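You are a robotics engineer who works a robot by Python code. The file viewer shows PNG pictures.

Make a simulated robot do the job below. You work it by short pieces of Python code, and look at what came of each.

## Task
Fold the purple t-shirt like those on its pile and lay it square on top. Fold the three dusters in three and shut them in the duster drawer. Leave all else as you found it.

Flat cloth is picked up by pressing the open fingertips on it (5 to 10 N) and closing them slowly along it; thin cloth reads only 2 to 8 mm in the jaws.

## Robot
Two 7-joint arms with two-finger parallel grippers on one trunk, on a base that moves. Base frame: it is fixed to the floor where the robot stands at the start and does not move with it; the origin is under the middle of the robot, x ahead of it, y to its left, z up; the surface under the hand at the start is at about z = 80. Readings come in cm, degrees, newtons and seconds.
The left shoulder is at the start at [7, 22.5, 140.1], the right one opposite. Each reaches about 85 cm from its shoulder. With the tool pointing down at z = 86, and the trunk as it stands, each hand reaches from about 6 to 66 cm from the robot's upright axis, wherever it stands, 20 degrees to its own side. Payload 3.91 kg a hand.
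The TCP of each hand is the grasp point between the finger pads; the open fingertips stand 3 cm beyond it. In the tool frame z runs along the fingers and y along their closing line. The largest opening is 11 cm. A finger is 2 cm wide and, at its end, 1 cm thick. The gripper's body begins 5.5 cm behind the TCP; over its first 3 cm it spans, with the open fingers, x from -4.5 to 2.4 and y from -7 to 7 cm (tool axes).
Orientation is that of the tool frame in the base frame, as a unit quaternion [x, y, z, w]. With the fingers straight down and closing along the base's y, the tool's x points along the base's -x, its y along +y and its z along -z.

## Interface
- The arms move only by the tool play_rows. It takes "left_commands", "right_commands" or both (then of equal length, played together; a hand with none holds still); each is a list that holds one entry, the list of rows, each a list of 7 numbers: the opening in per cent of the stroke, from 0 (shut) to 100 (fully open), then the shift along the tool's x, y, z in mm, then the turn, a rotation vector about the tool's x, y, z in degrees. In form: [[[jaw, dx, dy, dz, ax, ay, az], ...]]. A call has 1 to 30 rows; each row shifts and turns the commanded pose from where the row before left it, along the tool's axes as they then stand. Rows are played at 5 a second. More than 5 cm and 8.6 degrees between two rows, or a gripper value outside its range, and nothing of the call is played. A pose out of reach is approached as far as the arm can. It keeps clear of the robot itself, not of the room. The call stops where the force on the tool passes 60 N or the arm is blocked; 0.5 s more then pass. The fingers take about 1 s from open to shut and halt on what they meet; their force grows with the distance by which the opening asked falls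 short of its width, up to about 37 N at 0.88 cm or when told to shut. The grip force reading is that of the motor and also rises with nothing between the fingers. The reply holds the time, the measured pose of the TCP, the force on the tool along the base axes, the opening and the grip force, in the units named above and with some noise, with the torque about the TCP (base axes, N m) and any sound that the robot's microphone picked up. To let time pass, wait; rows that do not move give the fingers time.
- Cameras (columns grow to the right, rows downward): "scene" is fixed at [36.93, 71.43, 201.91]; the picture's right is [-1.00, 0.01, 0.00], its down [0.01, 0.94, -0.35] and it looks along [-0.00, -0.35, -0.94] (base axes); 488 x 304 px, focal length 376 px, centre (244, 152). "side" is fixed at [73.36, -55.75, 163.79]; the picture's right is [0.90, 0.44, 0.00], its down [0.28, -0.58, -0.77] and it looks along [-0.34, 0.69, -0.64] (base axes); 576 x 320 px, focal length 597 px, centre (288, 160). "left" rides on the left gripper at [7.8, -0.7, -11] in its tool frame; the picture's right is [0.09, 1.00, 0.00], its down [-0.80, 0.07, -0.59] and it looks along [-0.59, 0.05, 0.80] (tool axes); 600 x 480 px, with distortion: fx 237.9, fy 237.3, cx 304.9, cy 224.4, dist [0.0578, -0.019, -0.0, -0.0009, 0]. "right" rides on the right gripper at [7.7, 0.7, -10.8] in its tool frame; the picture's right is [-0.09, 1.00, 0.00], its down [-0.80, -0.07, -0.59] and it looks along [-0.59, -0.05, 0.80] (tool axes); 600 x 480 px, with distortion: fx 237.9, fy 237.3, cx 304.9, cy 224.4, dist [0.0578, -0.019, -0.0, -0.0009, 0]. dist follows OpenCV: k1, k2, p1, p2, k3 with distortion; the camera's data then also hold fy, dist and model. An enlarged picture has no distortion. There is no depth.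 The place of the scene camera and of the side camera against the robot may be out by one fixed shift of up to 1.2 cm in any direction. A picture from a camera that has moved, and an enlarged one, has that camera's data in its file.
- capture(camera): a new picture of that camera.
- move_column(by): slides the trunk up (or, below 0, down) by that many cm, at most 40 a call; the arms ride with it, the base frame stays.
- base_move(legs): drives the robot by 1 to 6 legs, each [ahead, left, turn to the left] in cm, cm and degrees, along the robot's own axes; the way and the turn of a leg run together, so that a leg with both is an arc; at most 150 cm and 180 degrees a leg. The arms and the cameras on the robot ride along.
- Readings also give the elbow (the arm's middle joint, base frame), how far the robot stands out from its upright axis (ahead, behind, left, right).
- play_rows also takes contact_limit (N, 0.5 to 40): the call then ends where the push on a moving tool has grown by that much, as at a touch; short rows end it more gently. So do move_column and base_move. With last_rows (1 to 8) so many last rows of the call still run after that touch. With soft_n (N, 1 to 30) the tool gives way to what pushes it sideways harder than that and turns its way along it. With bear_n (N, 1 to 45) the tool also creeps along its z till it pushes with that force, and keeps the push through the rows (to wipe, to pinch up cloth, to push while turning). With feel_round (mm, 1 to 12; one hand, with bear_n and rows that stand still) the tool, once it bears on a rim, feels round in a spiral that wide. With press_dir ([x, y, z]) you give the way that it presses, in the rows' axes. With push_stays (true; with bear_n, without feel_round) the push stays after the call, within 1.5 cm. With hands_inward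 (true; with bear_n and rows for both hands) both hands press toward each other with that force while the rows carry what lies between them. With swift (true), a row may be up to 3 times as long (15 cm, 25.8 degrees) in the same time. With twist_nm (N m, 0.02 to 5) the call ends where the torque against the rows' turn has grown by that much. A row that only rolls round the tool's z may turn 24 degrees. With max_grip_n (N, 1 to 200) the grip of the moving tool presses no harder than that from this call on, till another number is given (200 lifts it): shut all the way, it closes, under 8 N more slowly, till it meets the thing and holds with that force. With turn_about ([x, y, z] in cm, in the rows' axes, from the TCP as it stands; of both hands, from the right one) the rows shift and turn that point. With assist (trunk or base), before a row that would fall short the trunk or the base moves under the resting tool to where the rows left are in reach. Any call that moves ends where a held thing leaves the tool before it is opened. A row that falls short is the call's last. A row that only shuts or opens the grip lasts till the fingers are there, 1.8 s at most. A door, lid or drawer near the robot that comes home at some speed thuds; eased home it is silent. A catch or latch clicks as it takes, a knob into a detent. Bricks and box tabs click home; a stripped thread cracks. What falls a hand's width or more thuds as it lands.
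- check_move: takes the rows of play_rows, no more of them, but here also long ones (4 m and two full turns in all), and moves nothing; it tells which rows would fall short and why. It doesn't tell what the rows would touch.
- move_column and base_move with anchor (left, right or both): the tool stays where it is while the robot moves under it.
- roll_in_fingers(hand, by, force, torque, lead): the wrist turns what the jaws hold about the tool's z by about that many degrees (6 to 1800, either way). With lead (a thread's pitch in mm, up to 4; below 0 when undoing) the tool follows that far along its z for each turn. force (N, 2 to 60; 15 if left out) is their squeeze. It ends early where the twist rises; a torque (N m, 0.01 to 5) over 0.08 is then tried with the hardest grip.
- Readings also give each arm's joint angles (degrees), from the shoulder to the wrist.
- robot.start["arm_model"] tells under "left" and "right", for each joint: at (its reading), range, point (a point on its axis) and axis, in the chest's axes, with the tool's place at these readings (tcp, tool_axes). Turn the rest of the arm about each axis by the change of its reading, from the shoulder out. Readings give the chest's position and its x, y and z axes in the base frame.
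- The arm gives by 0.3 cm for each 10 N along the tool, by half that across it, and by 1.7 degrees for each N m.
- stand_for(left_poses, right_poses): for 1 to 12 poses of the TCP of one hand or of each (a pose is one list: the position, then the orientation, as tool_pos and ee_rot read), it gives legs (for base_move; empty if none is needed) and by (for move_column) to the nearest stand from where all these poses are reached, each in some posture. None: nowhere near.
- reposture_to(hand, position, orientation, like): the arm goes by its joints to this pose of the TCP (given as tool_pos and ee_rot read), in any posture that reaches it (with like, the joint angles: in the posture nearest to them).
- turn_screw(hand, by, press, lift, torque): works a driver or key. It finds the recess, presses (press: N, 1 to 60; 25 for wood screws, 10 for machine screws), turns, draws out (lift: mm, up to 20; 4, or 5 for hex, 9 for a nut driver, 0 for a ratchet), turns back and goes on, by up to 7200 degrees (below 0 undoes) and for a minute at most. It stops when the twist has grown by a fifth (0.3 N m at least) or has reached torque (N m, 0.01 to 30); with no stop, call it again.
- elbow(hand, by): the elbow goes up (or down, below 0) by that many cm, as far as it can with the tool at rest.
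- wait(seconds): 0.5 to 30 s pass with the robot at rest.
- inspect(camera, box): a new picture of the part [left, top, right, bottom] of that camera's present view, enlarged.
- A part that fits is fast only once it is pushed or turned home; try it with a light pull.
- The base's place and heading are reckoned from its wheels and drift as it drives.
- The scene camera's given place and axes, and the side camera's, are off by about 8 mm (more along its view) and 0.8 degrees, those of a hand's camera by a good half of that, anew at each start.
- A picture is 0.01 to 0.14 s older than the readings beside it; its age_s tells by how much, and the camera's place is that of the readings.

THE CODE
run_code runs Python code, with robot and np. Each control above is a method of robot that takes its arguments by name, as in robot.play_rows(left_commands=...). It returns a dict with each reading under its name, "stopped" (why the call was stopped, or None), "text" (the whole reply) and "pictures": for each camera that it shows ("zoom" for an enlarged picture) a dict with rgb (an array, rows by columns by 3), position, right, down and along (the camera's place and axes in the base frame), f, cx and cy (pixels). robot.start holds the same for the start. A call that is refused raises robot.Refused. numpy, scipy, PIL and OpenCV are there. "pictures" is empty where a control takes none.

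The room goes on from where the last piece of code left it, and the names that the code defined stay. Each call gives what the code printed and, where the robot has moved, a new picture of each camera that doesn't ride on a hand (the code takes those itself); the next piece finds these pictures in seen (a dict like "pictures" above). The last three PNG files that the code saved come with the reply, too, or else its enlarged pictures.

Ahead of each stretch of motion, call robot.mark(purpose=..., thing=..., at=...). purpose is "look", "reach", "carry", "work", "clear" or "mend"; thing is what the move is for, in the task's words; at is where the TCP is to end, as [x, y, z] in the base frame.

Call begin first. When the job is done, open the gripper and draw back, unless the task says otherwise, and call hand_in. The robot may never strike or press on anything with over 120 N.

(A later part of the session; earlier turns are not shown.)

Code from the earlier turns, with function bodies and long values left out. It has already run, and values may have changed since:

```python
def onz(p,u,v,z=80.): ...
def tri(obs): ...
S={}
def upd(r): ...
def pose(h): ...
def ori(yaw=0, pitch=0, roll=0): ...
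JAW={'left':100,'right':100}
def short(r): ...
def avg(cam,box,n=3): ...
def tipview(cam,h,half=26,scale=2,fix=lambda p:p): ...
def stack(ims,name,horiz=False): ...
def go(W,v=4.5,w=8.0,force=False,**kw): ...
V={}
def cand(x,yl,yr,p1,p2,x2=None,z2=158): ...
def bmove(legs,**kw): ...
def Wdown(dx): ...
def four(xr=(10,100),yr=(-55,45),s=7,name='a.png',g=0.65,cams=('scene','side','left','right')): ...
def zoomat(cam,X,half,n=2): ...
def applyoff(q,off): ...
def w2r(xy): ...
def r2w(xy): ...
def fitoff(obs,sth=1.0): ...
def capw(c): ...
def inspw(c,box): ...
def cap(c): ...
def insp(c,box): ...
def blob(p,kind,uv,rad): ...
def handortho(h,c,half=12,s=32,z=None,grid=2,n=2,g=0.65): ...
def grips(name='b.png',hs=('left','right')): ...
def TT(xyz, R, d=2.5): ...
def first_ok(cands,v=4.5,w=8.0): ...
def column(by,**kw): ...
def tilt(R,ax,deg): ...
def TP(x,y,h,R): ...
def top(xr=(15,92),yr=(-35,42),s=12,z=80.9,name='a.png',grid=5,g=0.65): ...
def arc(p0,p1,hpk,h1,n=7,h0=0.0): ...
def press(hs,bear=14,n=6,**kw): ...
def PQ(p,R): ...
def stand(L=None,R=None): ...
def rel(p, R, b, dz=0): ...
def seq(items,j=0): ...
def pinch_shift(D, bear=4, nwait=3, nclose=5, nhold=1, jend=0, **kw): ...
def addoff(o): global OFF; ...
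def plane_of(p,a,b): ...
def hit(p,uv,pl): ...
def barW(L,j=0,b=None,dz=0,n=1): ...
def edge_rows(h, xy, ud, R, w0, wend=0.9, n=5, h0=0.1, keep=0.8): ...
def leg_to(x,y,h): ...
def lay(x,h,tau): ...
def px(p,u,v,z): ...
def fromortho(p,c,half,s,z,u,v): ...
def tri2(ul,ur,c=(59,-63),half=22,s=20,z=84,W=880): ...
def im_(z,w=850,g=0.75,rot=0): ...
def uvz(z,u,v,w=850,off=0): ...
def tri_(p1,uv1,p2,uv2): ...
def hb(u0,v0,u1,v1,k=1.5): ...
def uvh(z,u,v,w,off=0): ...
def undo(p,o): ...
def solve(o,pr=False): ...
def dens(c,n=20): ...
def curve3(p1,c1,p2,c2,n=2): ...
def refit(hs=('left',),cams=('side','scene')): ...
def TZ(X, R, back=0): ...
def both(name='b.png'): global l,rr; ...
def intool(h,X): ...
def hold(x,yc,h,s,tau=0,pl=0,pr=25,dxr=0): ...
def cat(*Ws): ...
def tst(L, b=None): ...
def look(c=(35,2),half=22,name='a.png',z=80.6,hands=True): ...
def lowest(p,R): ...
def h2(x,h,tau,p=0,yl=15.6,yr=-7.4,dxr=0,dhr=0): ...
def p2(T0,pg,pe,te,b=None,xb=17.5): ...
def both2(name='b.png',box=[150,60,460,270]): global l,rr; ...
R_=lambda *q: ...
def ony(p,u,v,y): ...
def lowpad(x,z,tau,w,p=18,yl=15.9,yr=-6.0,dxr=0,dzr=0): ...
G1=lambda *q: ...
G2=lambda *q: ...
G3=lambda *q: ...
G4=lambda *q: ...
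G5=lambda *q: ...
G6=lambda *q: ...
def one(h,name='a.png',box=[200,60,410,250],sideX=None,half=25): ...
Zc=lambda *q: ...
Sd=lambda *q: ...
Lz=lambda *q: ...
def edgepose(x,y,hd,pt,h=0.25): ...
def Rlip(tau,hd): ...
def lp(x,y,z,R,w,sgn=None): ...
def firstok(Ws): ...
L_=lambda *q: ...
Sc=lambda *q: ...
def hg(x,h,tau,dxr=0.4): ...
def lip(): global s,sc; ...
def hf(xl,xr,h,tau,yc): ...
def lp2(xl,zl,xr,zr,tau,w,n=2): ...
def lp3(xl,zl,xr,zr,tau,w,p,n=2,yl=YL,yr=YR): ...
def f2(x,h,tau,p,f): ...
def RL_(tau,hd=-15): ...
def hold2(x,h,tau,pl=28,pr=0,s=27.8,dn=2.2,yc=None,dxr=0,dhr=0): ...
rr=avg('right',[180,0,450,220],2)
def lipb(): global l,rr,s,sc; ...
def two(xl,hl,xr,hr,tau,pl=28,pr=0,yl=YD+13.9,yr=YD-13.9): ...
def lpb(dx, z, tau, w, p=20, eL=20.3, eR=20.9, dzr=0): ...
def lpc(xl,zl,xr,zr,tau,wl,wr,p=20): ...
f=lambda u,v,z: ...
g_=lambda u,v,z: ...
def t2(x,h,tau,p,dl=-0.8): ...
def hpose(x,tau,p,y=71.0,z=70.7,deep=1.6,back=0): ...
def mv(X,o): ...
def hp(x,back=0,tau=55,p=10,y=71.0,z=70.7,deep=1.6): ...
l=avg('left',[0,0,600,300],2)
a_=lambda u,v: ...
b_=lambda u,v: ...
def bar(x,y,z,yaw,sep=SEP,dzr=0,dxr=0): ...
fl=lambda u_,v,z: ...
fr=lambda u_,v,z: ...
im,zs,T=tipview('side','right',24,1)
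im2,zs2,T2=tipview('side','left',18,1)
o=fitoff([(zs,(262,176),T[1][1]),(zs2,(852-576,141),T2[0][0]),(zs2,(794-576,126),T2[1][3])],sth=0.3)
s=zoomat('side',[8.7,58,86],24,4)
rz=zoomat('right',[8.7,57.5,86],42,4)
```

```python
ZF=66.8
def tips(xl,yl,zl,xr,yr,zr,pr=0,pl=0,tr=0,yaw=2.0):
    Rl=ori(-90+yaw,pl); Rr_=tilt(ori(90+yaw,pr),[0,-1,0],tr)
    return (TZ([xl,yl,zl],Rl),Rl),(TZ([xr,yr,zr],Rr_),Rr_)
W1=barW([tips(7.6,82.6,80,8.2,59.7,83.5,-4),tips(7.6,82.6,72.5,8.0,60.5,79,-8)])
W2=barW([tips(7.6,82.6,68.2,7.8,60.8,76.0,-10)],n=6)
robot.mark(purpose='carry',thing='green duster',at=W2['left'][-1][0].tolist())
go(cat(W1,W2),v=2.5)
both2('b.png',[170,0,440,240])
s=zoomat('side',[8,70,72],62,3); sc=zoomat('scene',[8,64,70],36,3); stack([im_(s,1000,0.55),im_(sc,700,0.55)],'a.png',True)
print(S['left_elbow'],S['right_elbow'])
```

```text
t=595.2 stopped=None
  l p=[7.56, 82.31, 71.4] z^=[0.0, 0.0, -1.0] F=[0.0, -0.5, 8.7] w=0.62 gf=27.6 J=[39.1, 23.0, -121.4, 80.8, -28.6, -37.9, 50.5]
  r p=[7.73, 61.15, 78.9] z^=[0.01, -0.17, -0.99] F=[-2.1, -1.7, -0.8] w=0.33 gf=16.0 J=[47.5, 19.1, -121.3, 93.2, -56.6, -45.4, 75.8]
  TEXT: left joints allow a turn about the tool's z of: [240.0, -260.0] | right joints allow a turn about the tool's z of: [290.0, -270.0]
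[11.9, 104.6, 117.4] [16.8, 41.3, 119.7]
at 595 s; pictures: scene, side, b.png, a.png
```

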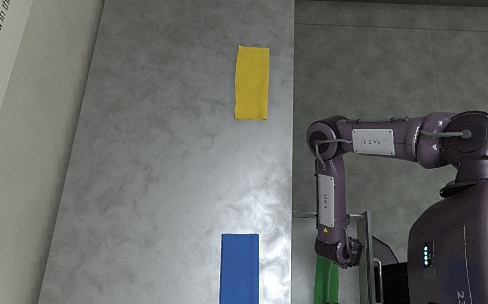

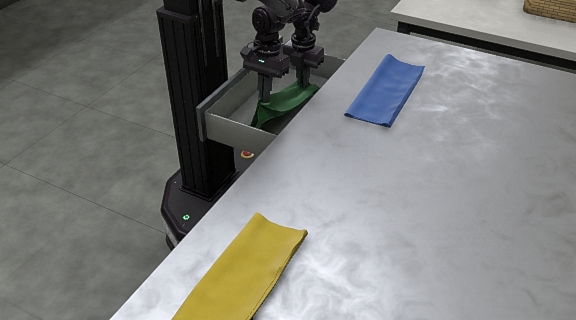

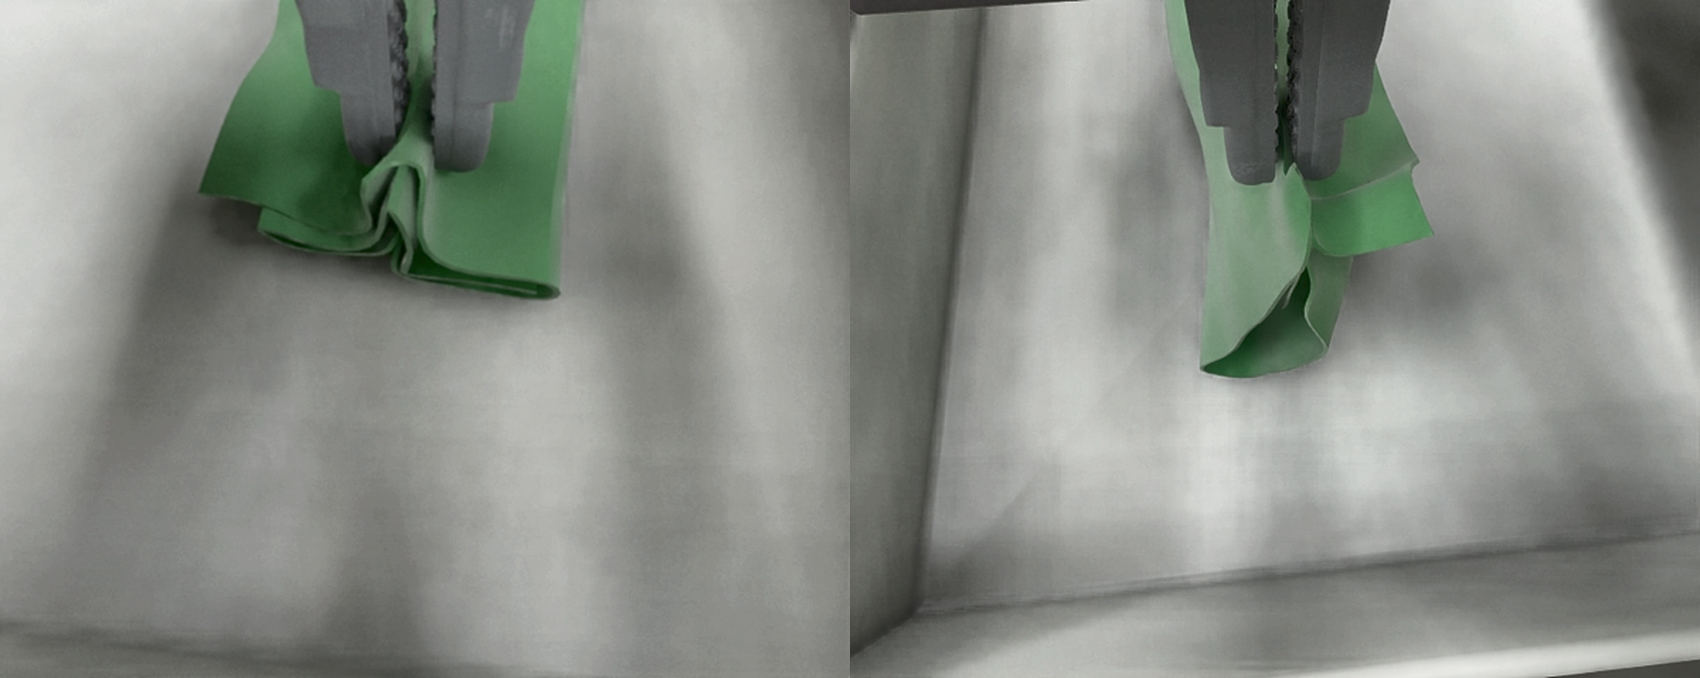

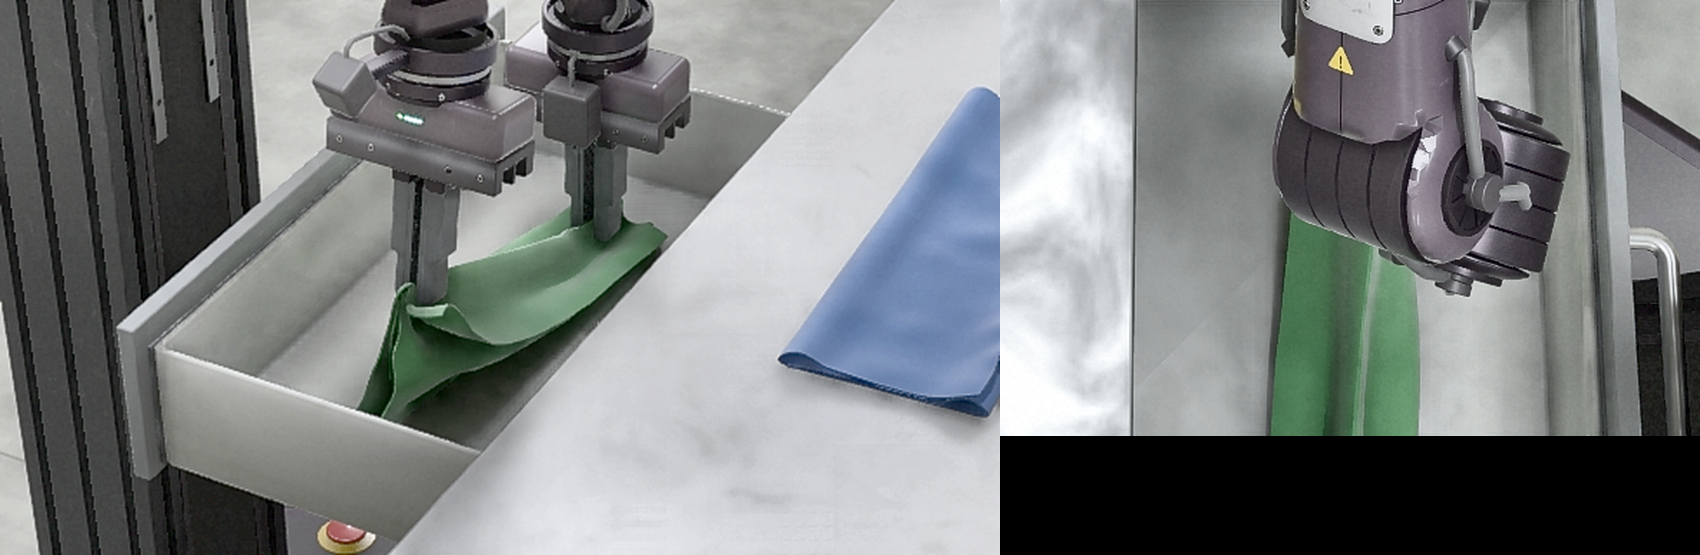

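```python
robot.mark(purpose='work',thing='green duster',at=S['left_tool_pos'])
rows=[[float(j),0,0,0,0,0,0] for j in (14,20,26,32,38,44,48,48,48)]
r=upd(robot.play_rows(left_commands=[rows],bear_n=5)); JAW['left']=48; print(short(r))
W=barW([tips(0,0,0,7.9,60.0,73.0,-6),tips(0,0,0,8.1,59.5,70.3,-2)],n=3)
robot.mark(purpose='carry',thing='green duster',at=W['right'][-1][0].tolist())
go({'right':W['right']},v=1.5)
both2('b.png',[170,0,440,240])
s=zoomat('side',[8,70,72],62,3); sc=zoomat('scene',[8,64,70],36,3); stack([im_(s,1000,0.55),im_(sc,700,0.55)],'a.png',True)
```

```text
t=597.7 stopped=None
  l p=[7.58, 82.43, 70.98] z^=[0.0, 0.0, -1.0] F=[-0.1, 1.3, 1.3] w=5.3 gf=0.0 J=[38.7, 22.8, -121.5, 79.8, -28.0, -37.5, 50.1]
  r p=[7.74, 61.11, 78.93] z^=[0.01, -0.17, -0.99] F=[-2.6, -2.6, -0.6] w=0.33 gf=16.0 J=[47.6, 19.3, -121.3, 93.3, -56.6, -45.3, 75.7]
t=600.3 stopped=None
  l p=[7.63, 82.33, 71.03] z^=[0.0, 0.0, -1.0] F=[1.2, 1.4, 1.6] w=5.3 gf=0.1 J=[38.7, 22.7, -121.3, 79.8, -28.2, -37.5, 50.2]
  r p=[8.1, 59.69, 73.21] z^=[0.0, -0.04, -1.0] F=[-1.2, -1.3, 0.0] w=0.33 gf=15.8 J=[43.8, 24.2, -125.3, 85.9, -31.8, -39.1, 54.5]
  TEXT: right joints allow a turn about the tool's z of: [270.0, -240.0]
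at 600 s; pictures: scene, side, b.png, a.png
```

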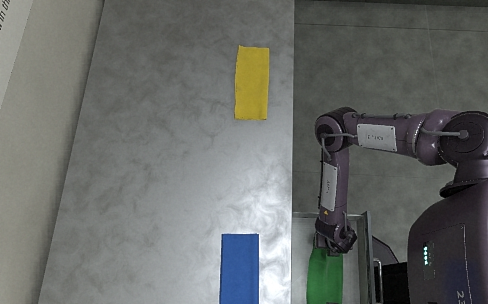

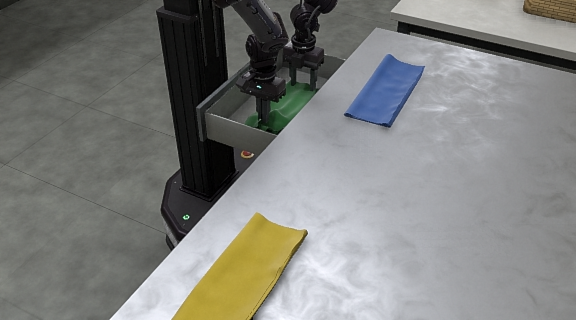

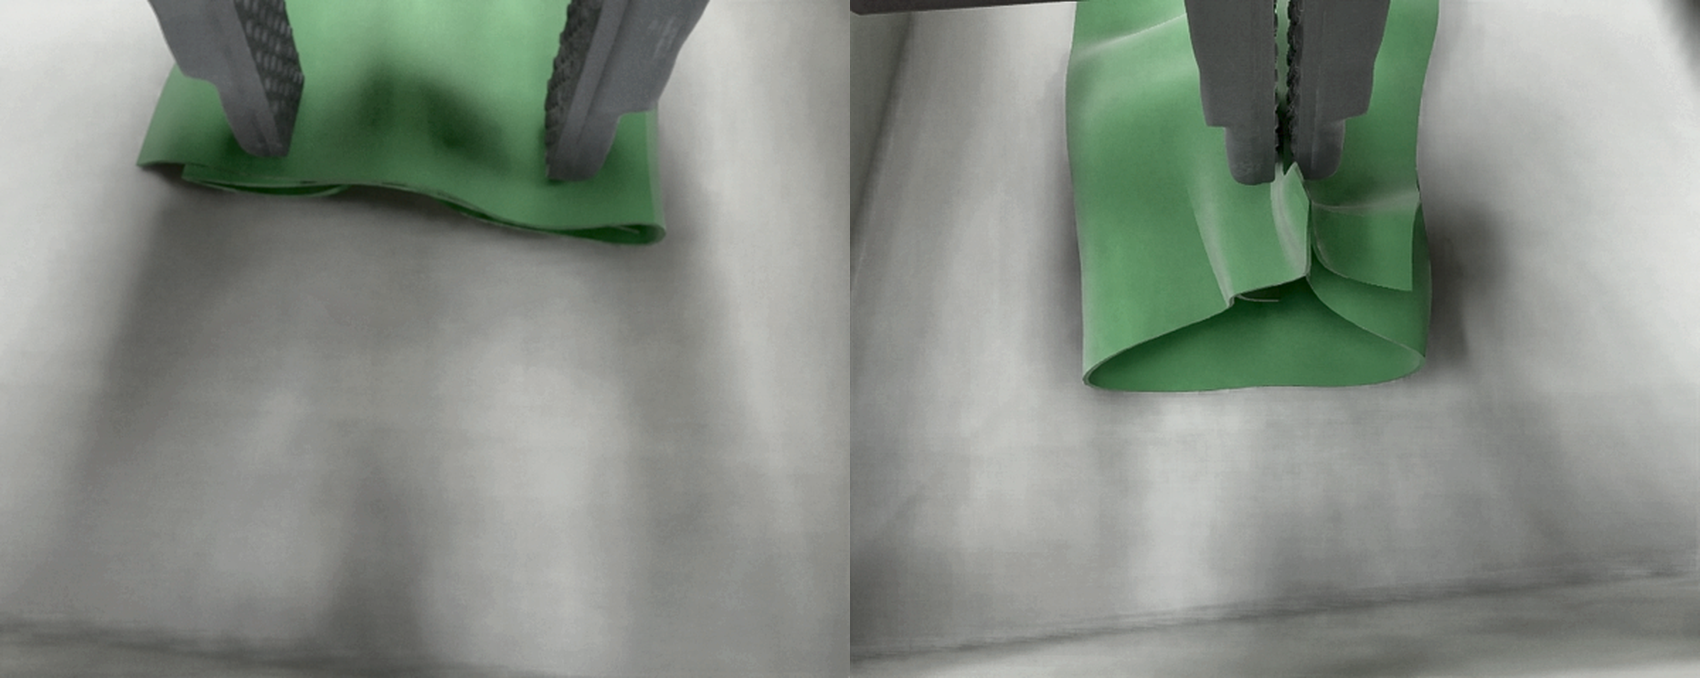

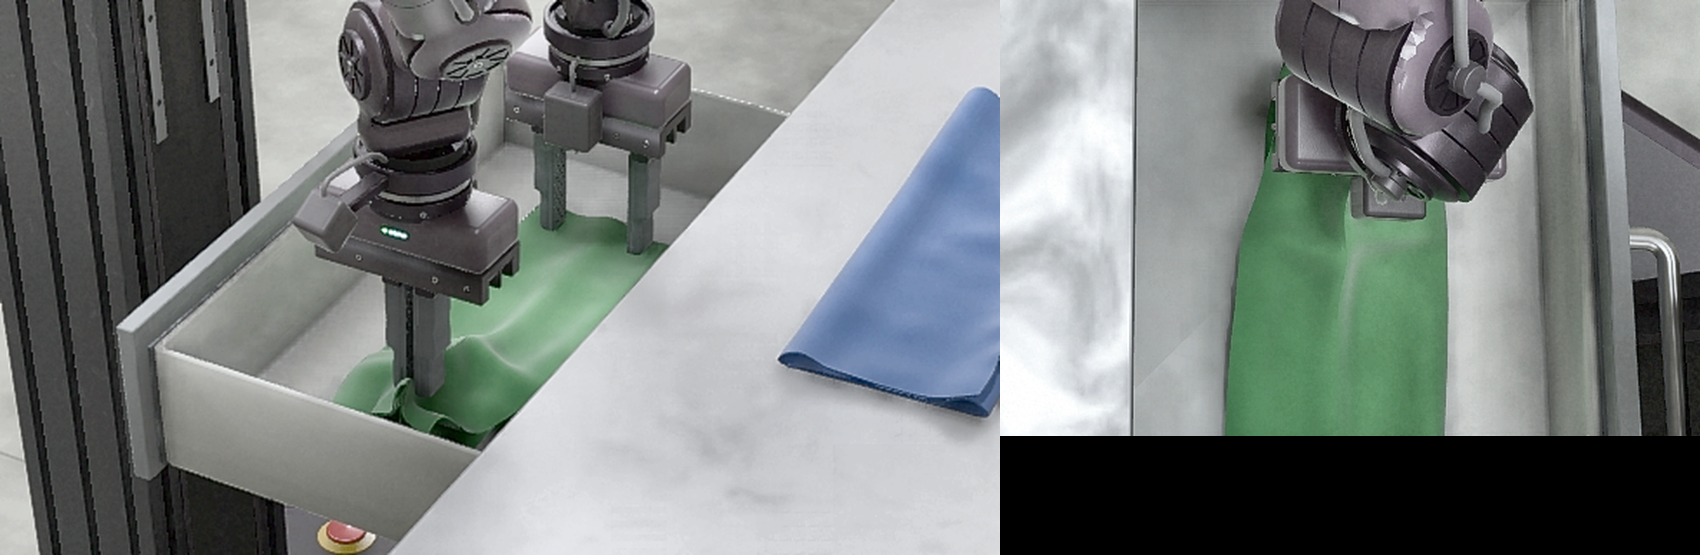

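```python
W=barW([tips(0,0,0,8.4,58.7,68.2,0)],n=4)
robot.mark(purpose='carry',thing='green duster',at=W['right'][-1][0].tolist())
go({'right':W['right']},v=1.0,contact_limit=8)
robot.mark(purpose='work',thing='green duster',at=S['right_tool_pos'])
rows=[[float(j),0,0,0,0,0,0] for j in (0,0,0,8,15,22,29,36,42,46,46,46)]
r=upd(robot.play_rows(right_commands=[rows],bear_n=5)); JAW['right']=46; print(short(r))
both2('b.png',[150,0,460,240])
s=zoomat('side',[8,70,72],62,3); sc=zoomat('scene',[8,64,70],36,3); stack([im_(s,1000,0.55),im_(sc,700,0.55)],'a.png',True)
```

```text
t=601.7 stopped=None
  l p=[7.62, 82.32, 71.04] z^=[0.0, 0.0, -1.0] F=[1.0, 1.0, 1.7] w=5.3 gf=0.0 J=[38.7, 22.8, -121.3, 80.0, -28.3, -37.6, 50.3]
  r p=[8.4, 58.71, 71.14] z^=[-0.0, -0.0, -1.0] F=[0.1, -0.1, 0.5] w=0.33 gf=16.2 J=[40.9, 26.0, -123.9, 81.8, -26.3, -35.5, 47.7]
  TEXT: right joints allow a turn about the tool's z of: [270.0, -240.0]
t=610.3 stopped=None
  l p=[7.63, 82.34, 71.03] z^=[0.0, 0.0, -1.0] F=[1.0, 0.8, 1.6] w=5.3 gf=0.1 J=[38.7, 22.8, -121.3, 79.9, -28.3, -37.6, 50.3]
  r p=[8.46, 58.7, 70.48] z^=[-0.0, -0.0, -1.0] F=[-0.5, -1.2, 4.4] w=5.06 gf=0.1 J=[40.0, 25.3, -123.7, 80.0, -25.7, -35.1, 47.0]
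at 610 s; pictures: scene, side, b.png, a.png
```

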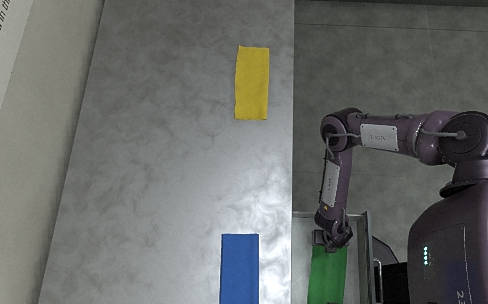

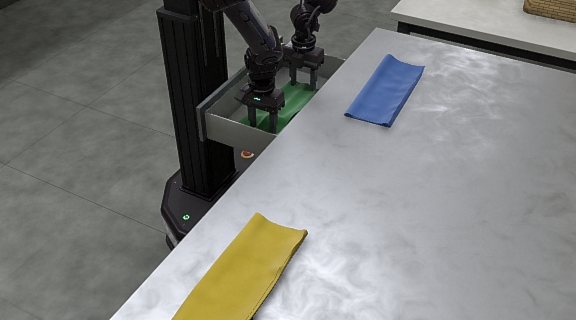

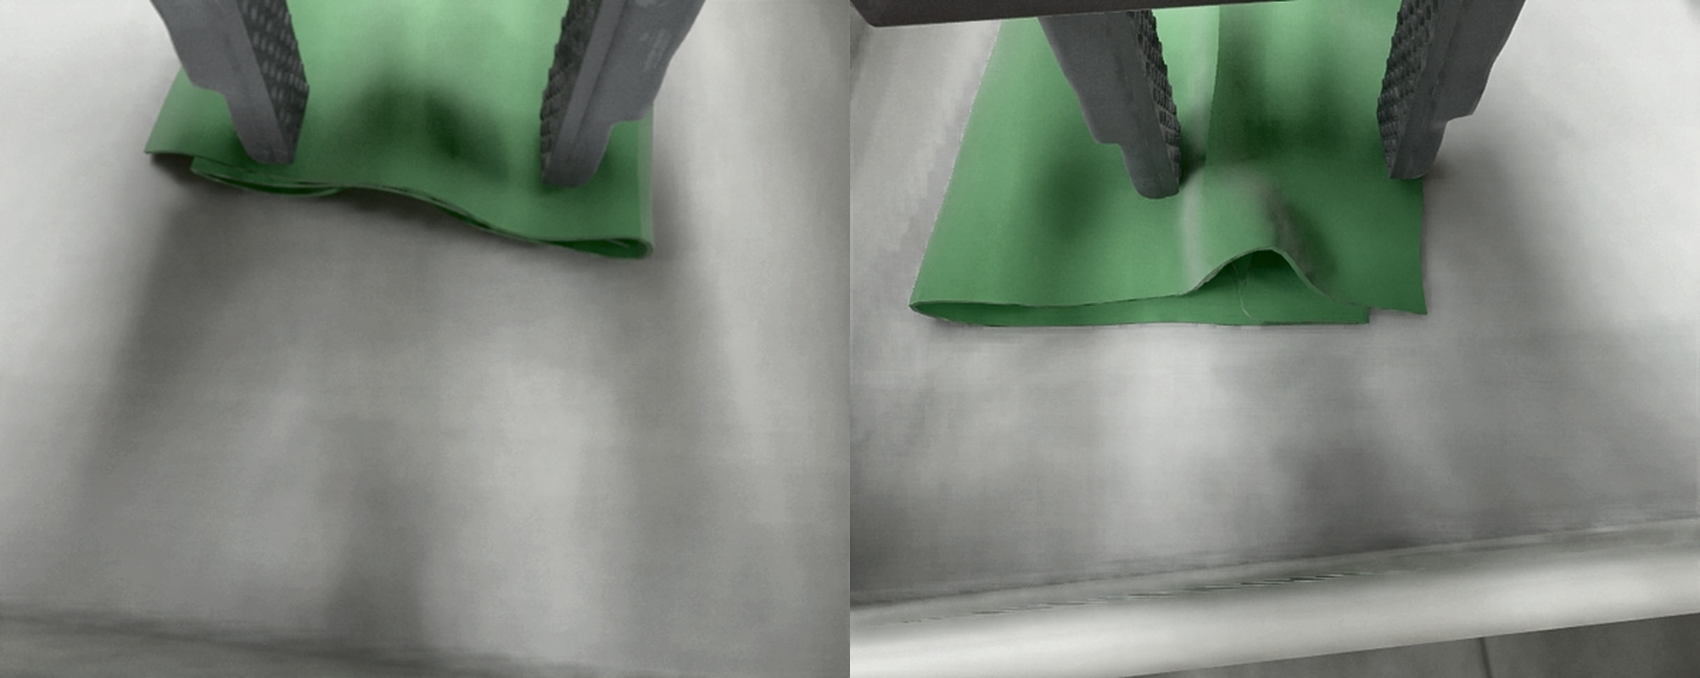

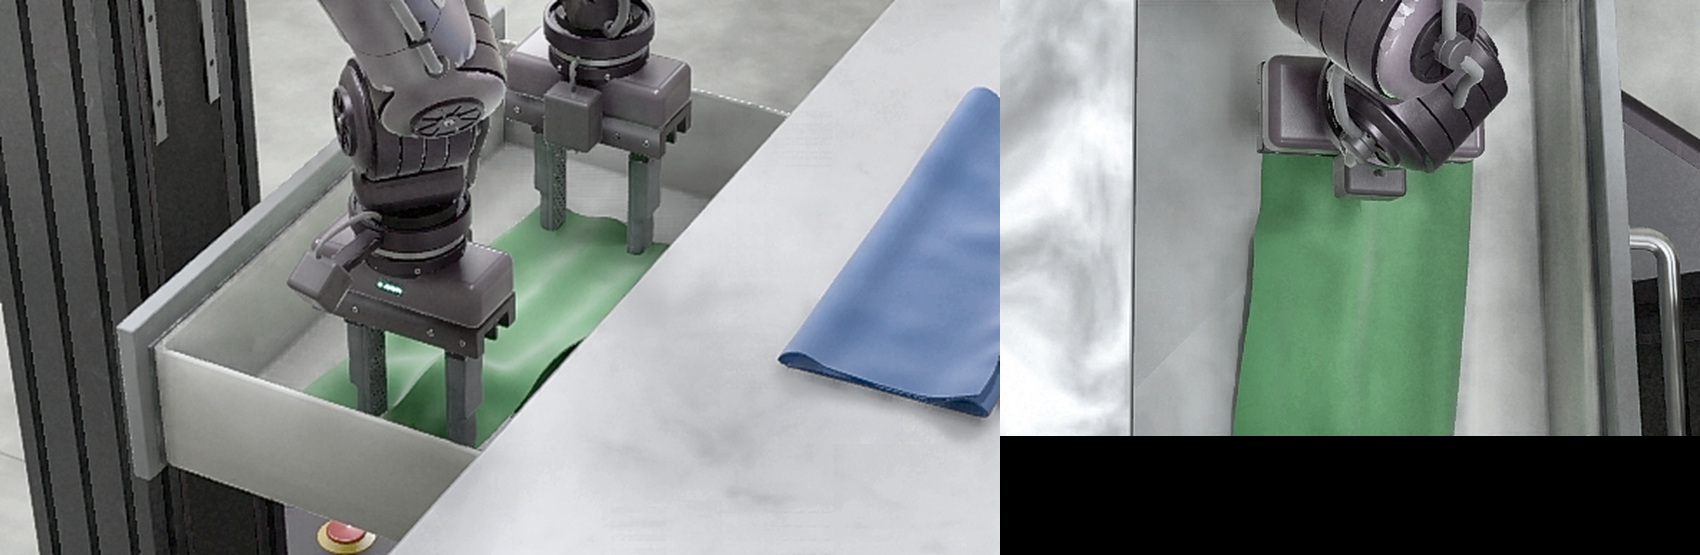

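```python
rz=avg('right',[235,100,450,170],4); im_(rz,1600,0.5,180).save('a.png')
a=handortho('left',(7,80),half=10,s=42,z=67.8); b=handortho('right',(7,60),half=10,s=42,z=67.5); stack([a,b],'b.png',True)
```

```text
at 610 s; pictures: a.png, b.png
```

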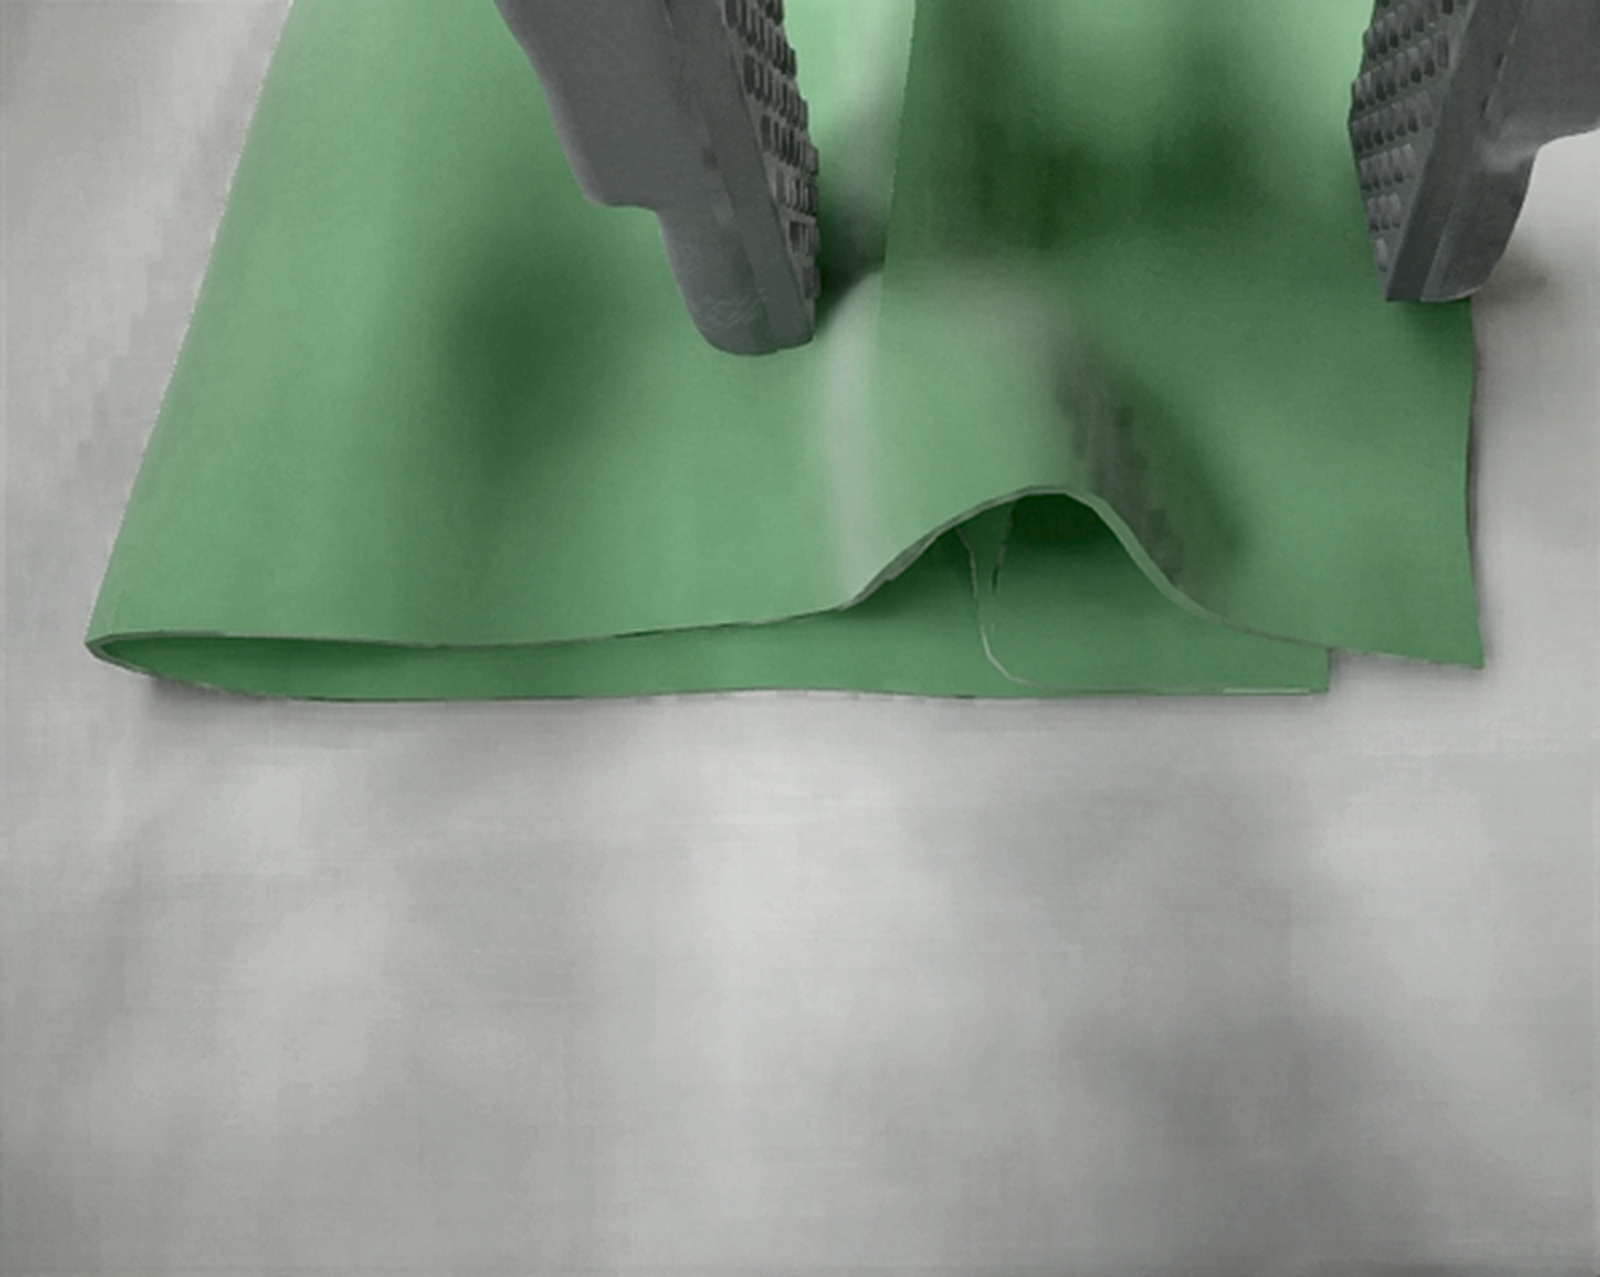

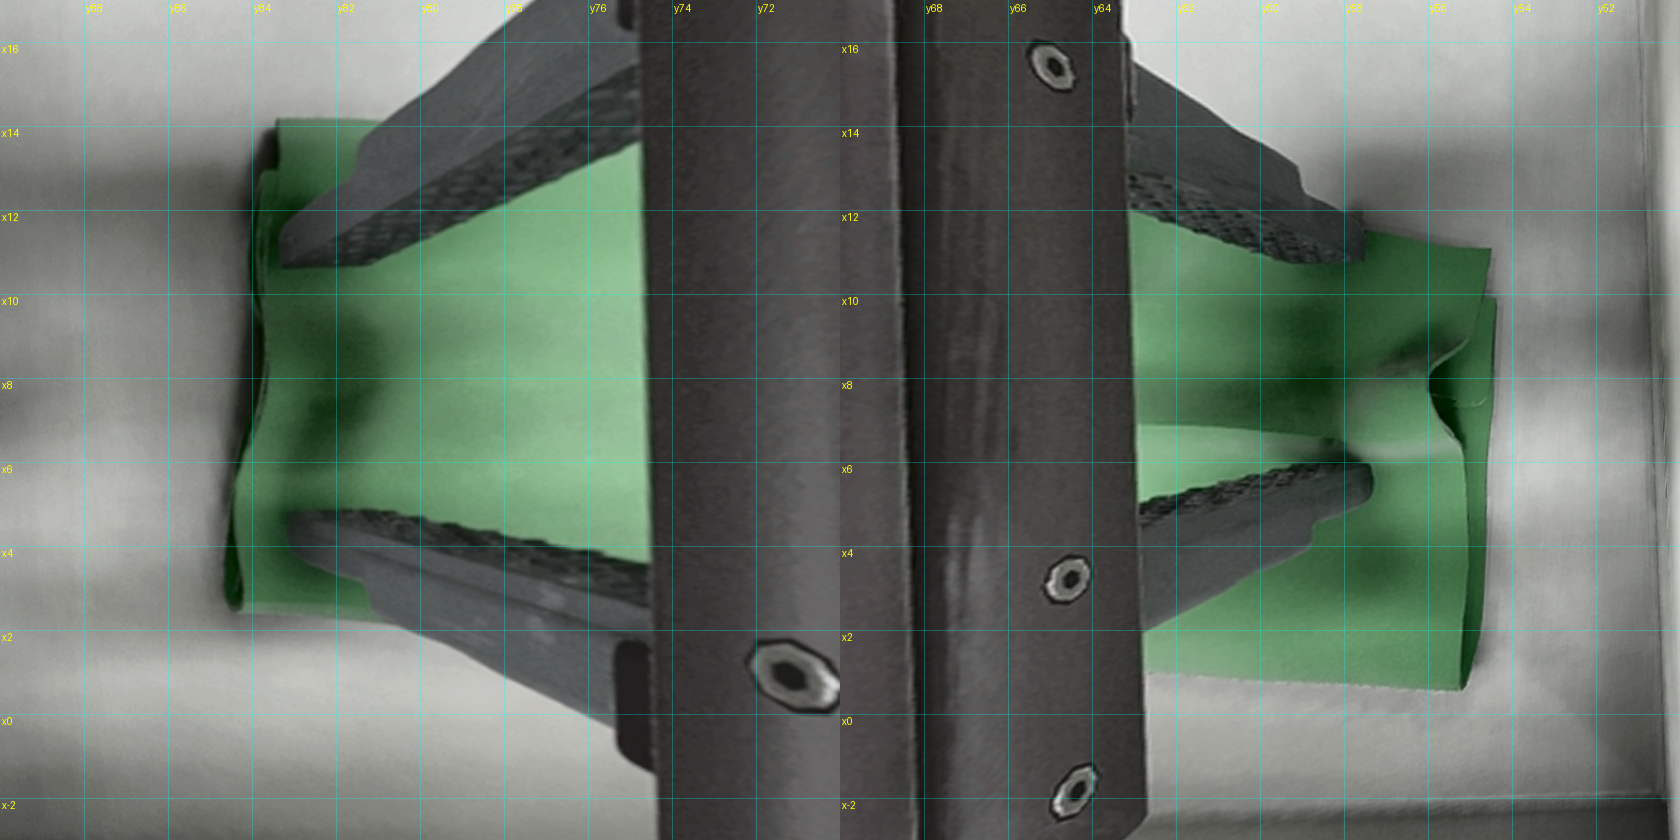

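```python
lw=avg('left',[0,0,600,300],2); rw=avg('right',[0,0,600,300],2); stack([im_(lw,1200,0.45,180),im_(rw,1200,0.45,180)],'b.png')
pl=cap('left'); pr=cap('right'); stack([im_(pl,850,0.45,180),im_(pr,850,0.45,180)],'a.png',True)
```

```text
at 610 s; pictures: b.png, a.png
```

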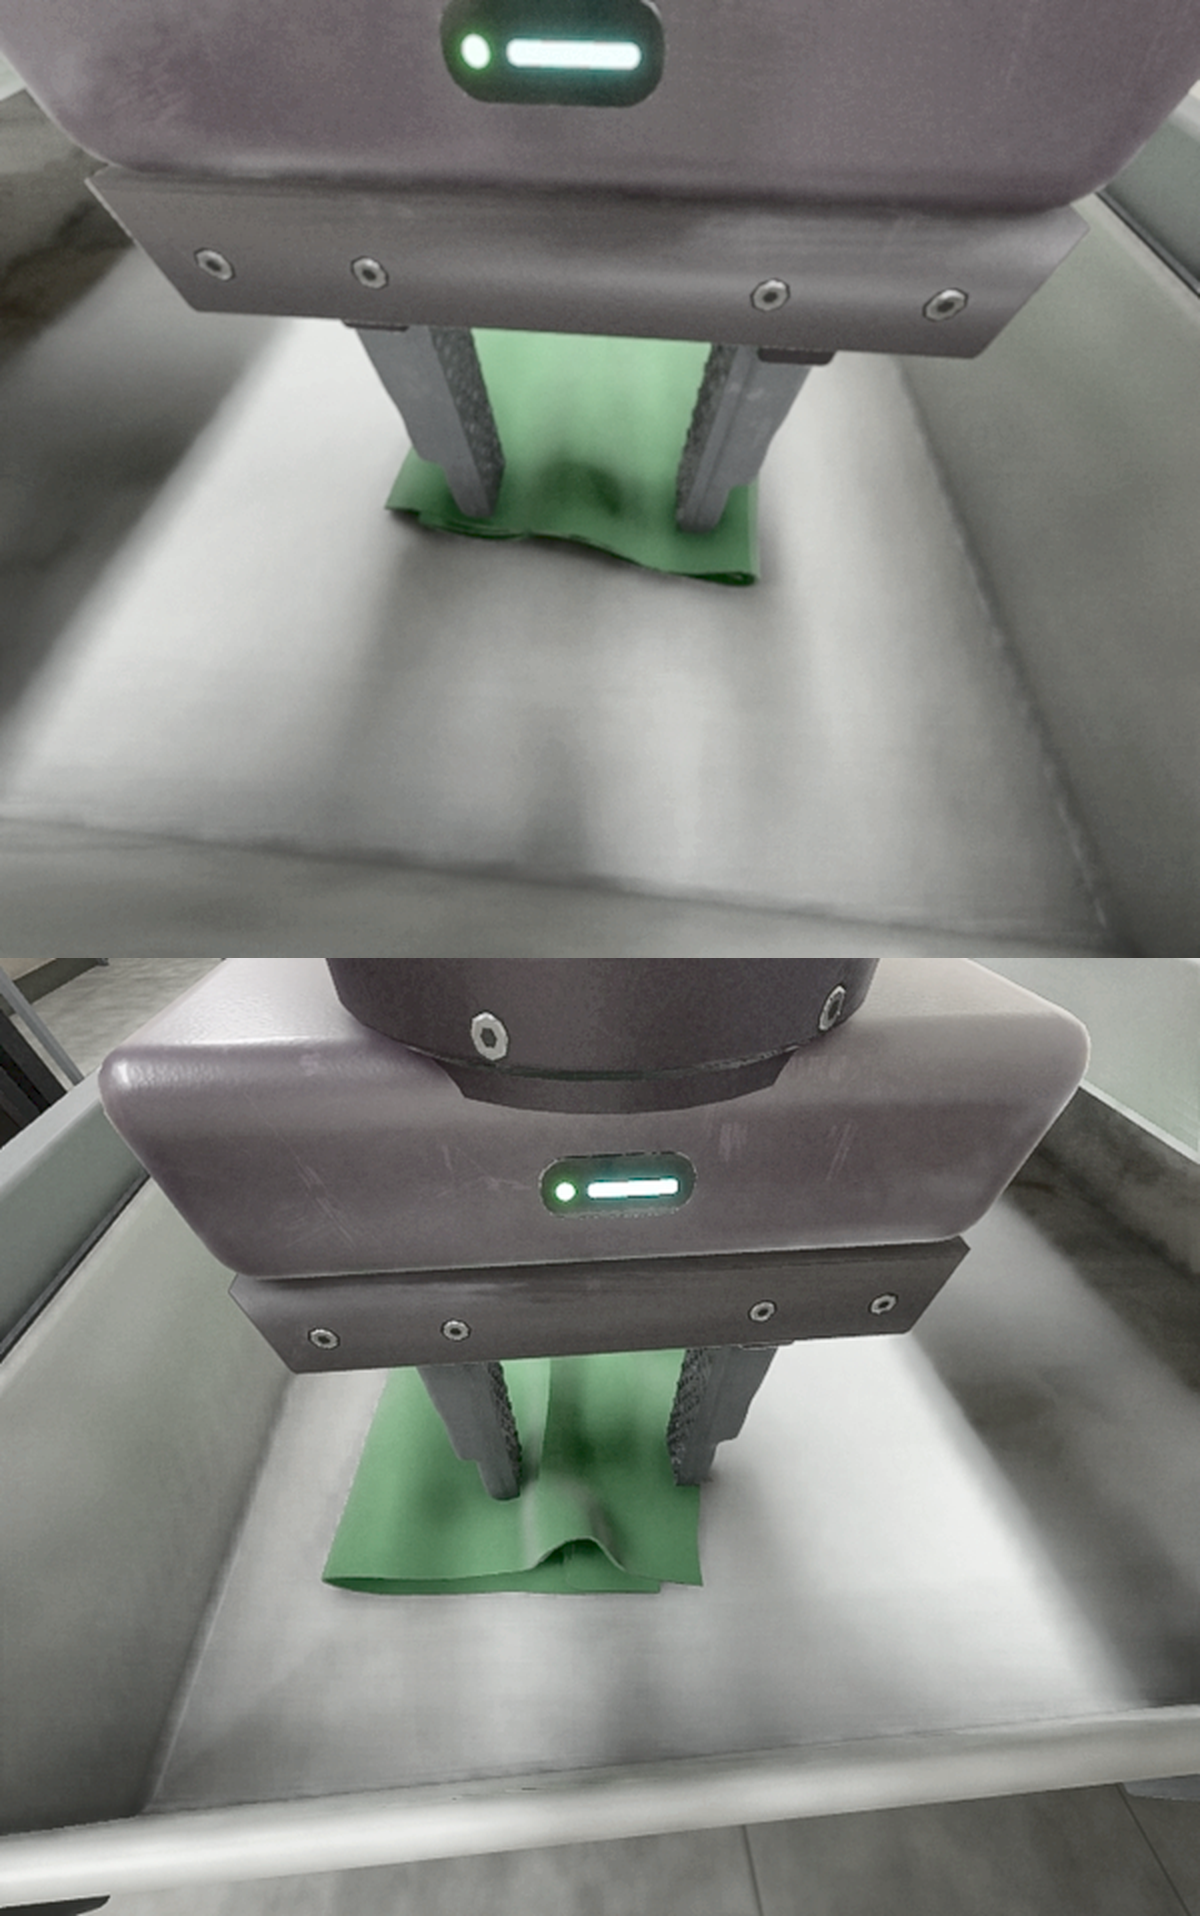

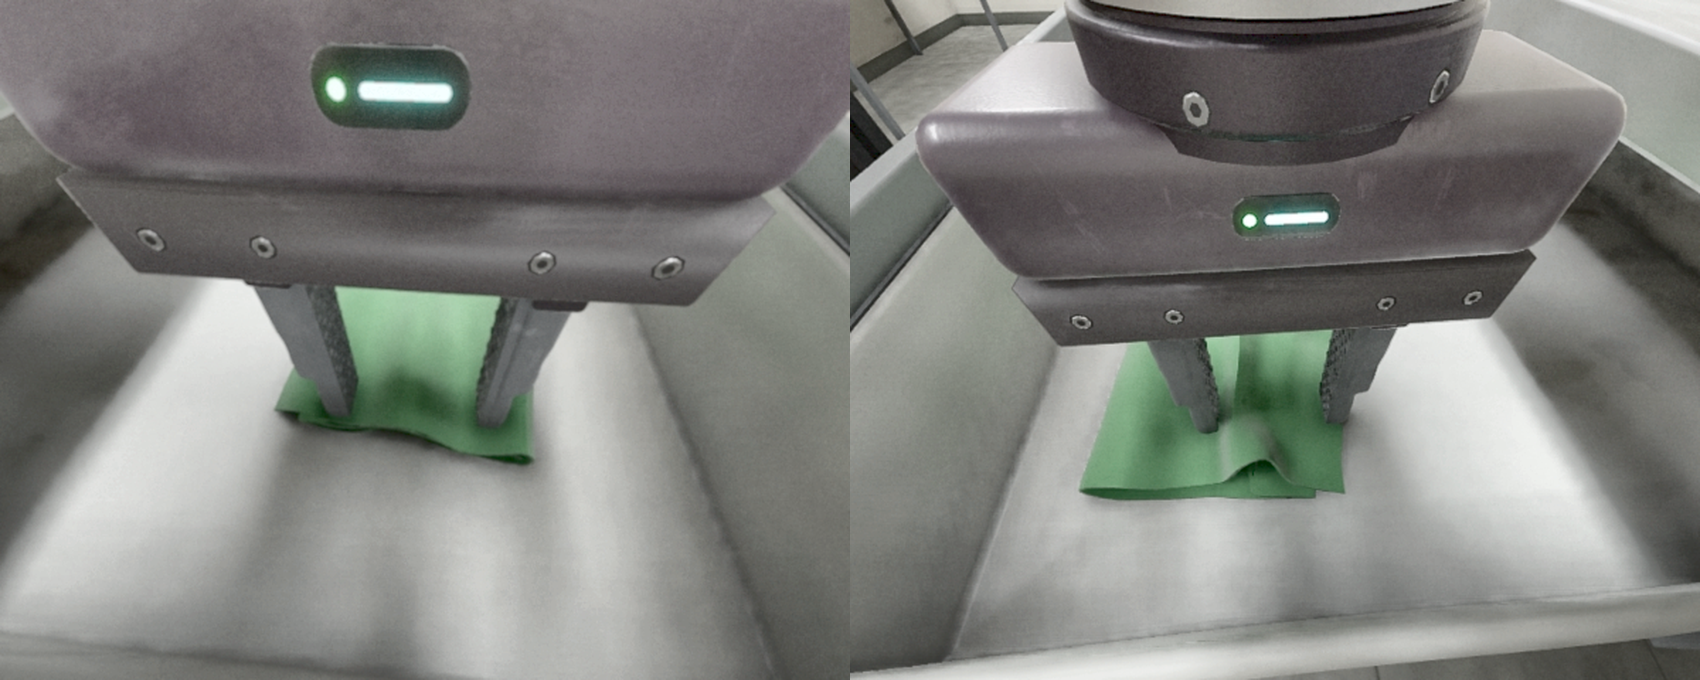

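```python
print('L',[onz(lw,*uvh(lw,u_,v,1200),z=67.0).round(1) for u_,v in [(130,255),(10,355),(280,330),(100,590)]])
print('R',[onz(rw,*uvh(rw,u_,v-958,1200),z=67.0).round(1) for u_,v in [(1015,1195),(1190,1380),(915,1350),(1100,1640)]])
print('Rw',[onz(pr,*uvh(pr,u_,v,850,850),z=67.0).round(1) for u_,v in [(1570,215),(1690,335)]])
rz=avg('right',[0,150,140,330],4); lz=avg('left',[470,150,600,330],4); stack([im_(lz,800,0.4,180),im_(rz,800,0.4,180)],'a.png',True)
```

```text
L [array([33.2, 70.3, 67. ]), array([33.4, 77.8, 67. ]), array([22.6, 74.9, 67. ]), array([22.2, 86.8, 67. ])]
R [array([30.8, 73.1, 67. ]), array([30.5, 61. , 67. ]), array([21., 63., 67.]), array([21.5, 52.7, 67. ])]
Rw [array([31.1, 73.6, 67. ]), array([30.9, 62. , 67. ])]
at 610 s; pictures: a.png
```

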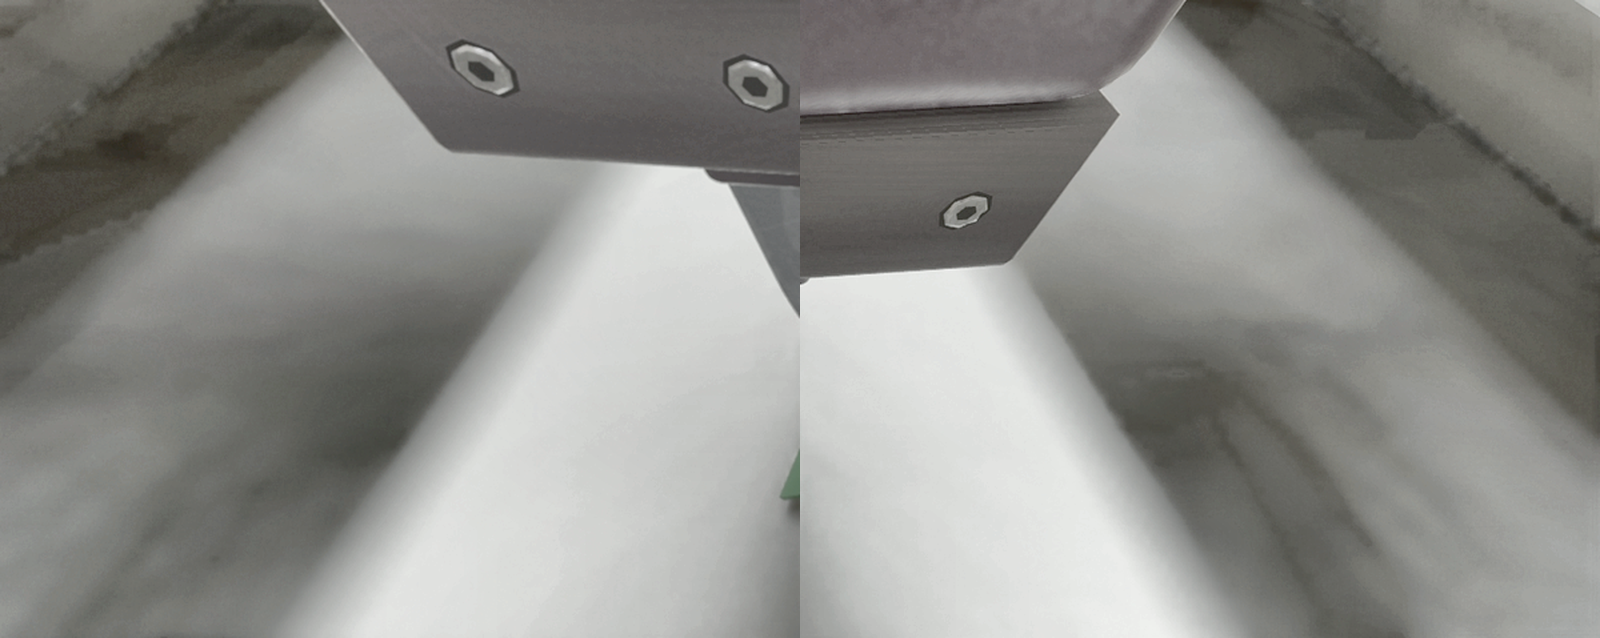

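```python
print([onz(lz,*uvh(lz,u_,v,800),z=67.0).round(1) for u_,v in [(5,172),(200,25)]],[onz(rz,*uvh(rz,u_,v,800,800),z=67.0).round(1) for u_,v in [(1360,50),(1590,235)]])
```

```text
[array([38.1, 76.3, 67. ]), array([38.2, 69.5, 67. ])] [array([34.5, 71.4, 67. ]), array([34.9, 64. , 67. ])]
at 610 s; pictures: none, as the robot has not moved
```

```python
pl_,Rl_=pose('left'); pr_,Rr_=pose('right')
W={'left':[(pl_+[0,0,2.5],Rl_,50,2),(np.array([8.0,83.5,84.]),Rl_,62)],'right':[(pr_+[0,0,3],Rr_,48,2),(np.array([8.6,60.0,84.]),Rr_,62)]}
robot.mark(purpose='clear',thing='green duster',at=W['right'][-1][0].tolist())
go(W,v=3)
a=handortho('left',(7,78),half=12,s=35,z=67.8); b=handortho('right',(7,62),half=12,s=35,z=67.5); stack([a,b],'b.png',True)
s=zoomat('side',[8,70,70],56,3); rz=zoomat('right',[6,56,68],55,3); stack([im_(s,950,0.55),im_(rz,750,0.55,180)],'a.png',True)
```

```text
t=612.6 stopped=None
  l p=[7.99, 83.61, 83.98] z^=[-0.0, 0.0, -1.0] F=[0.3, -1.3, 0.6] w=6.82 gf=0.0 J=[48.0, 36.6, -114.3, 109.3, -48.5, -46.9, 63.3]
  r p=[8.59, 59.92, 83.8] z^=[-0.01, 0.0, -1.0] F=[-0.2, -1.6, 0.6] w=6.86 gf=0.0 J=[49.6, 36.4, -116.2, 109.1, -47.2, -45.3, 61.3]
  TEXT: left joints allow a turn about the tool's z of: [260.0, -290.0] | right joints allow a turn about the tool's z of: [290.0, -250.0]
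at 613 s; pictures: scene, side, b.png, a.png
```

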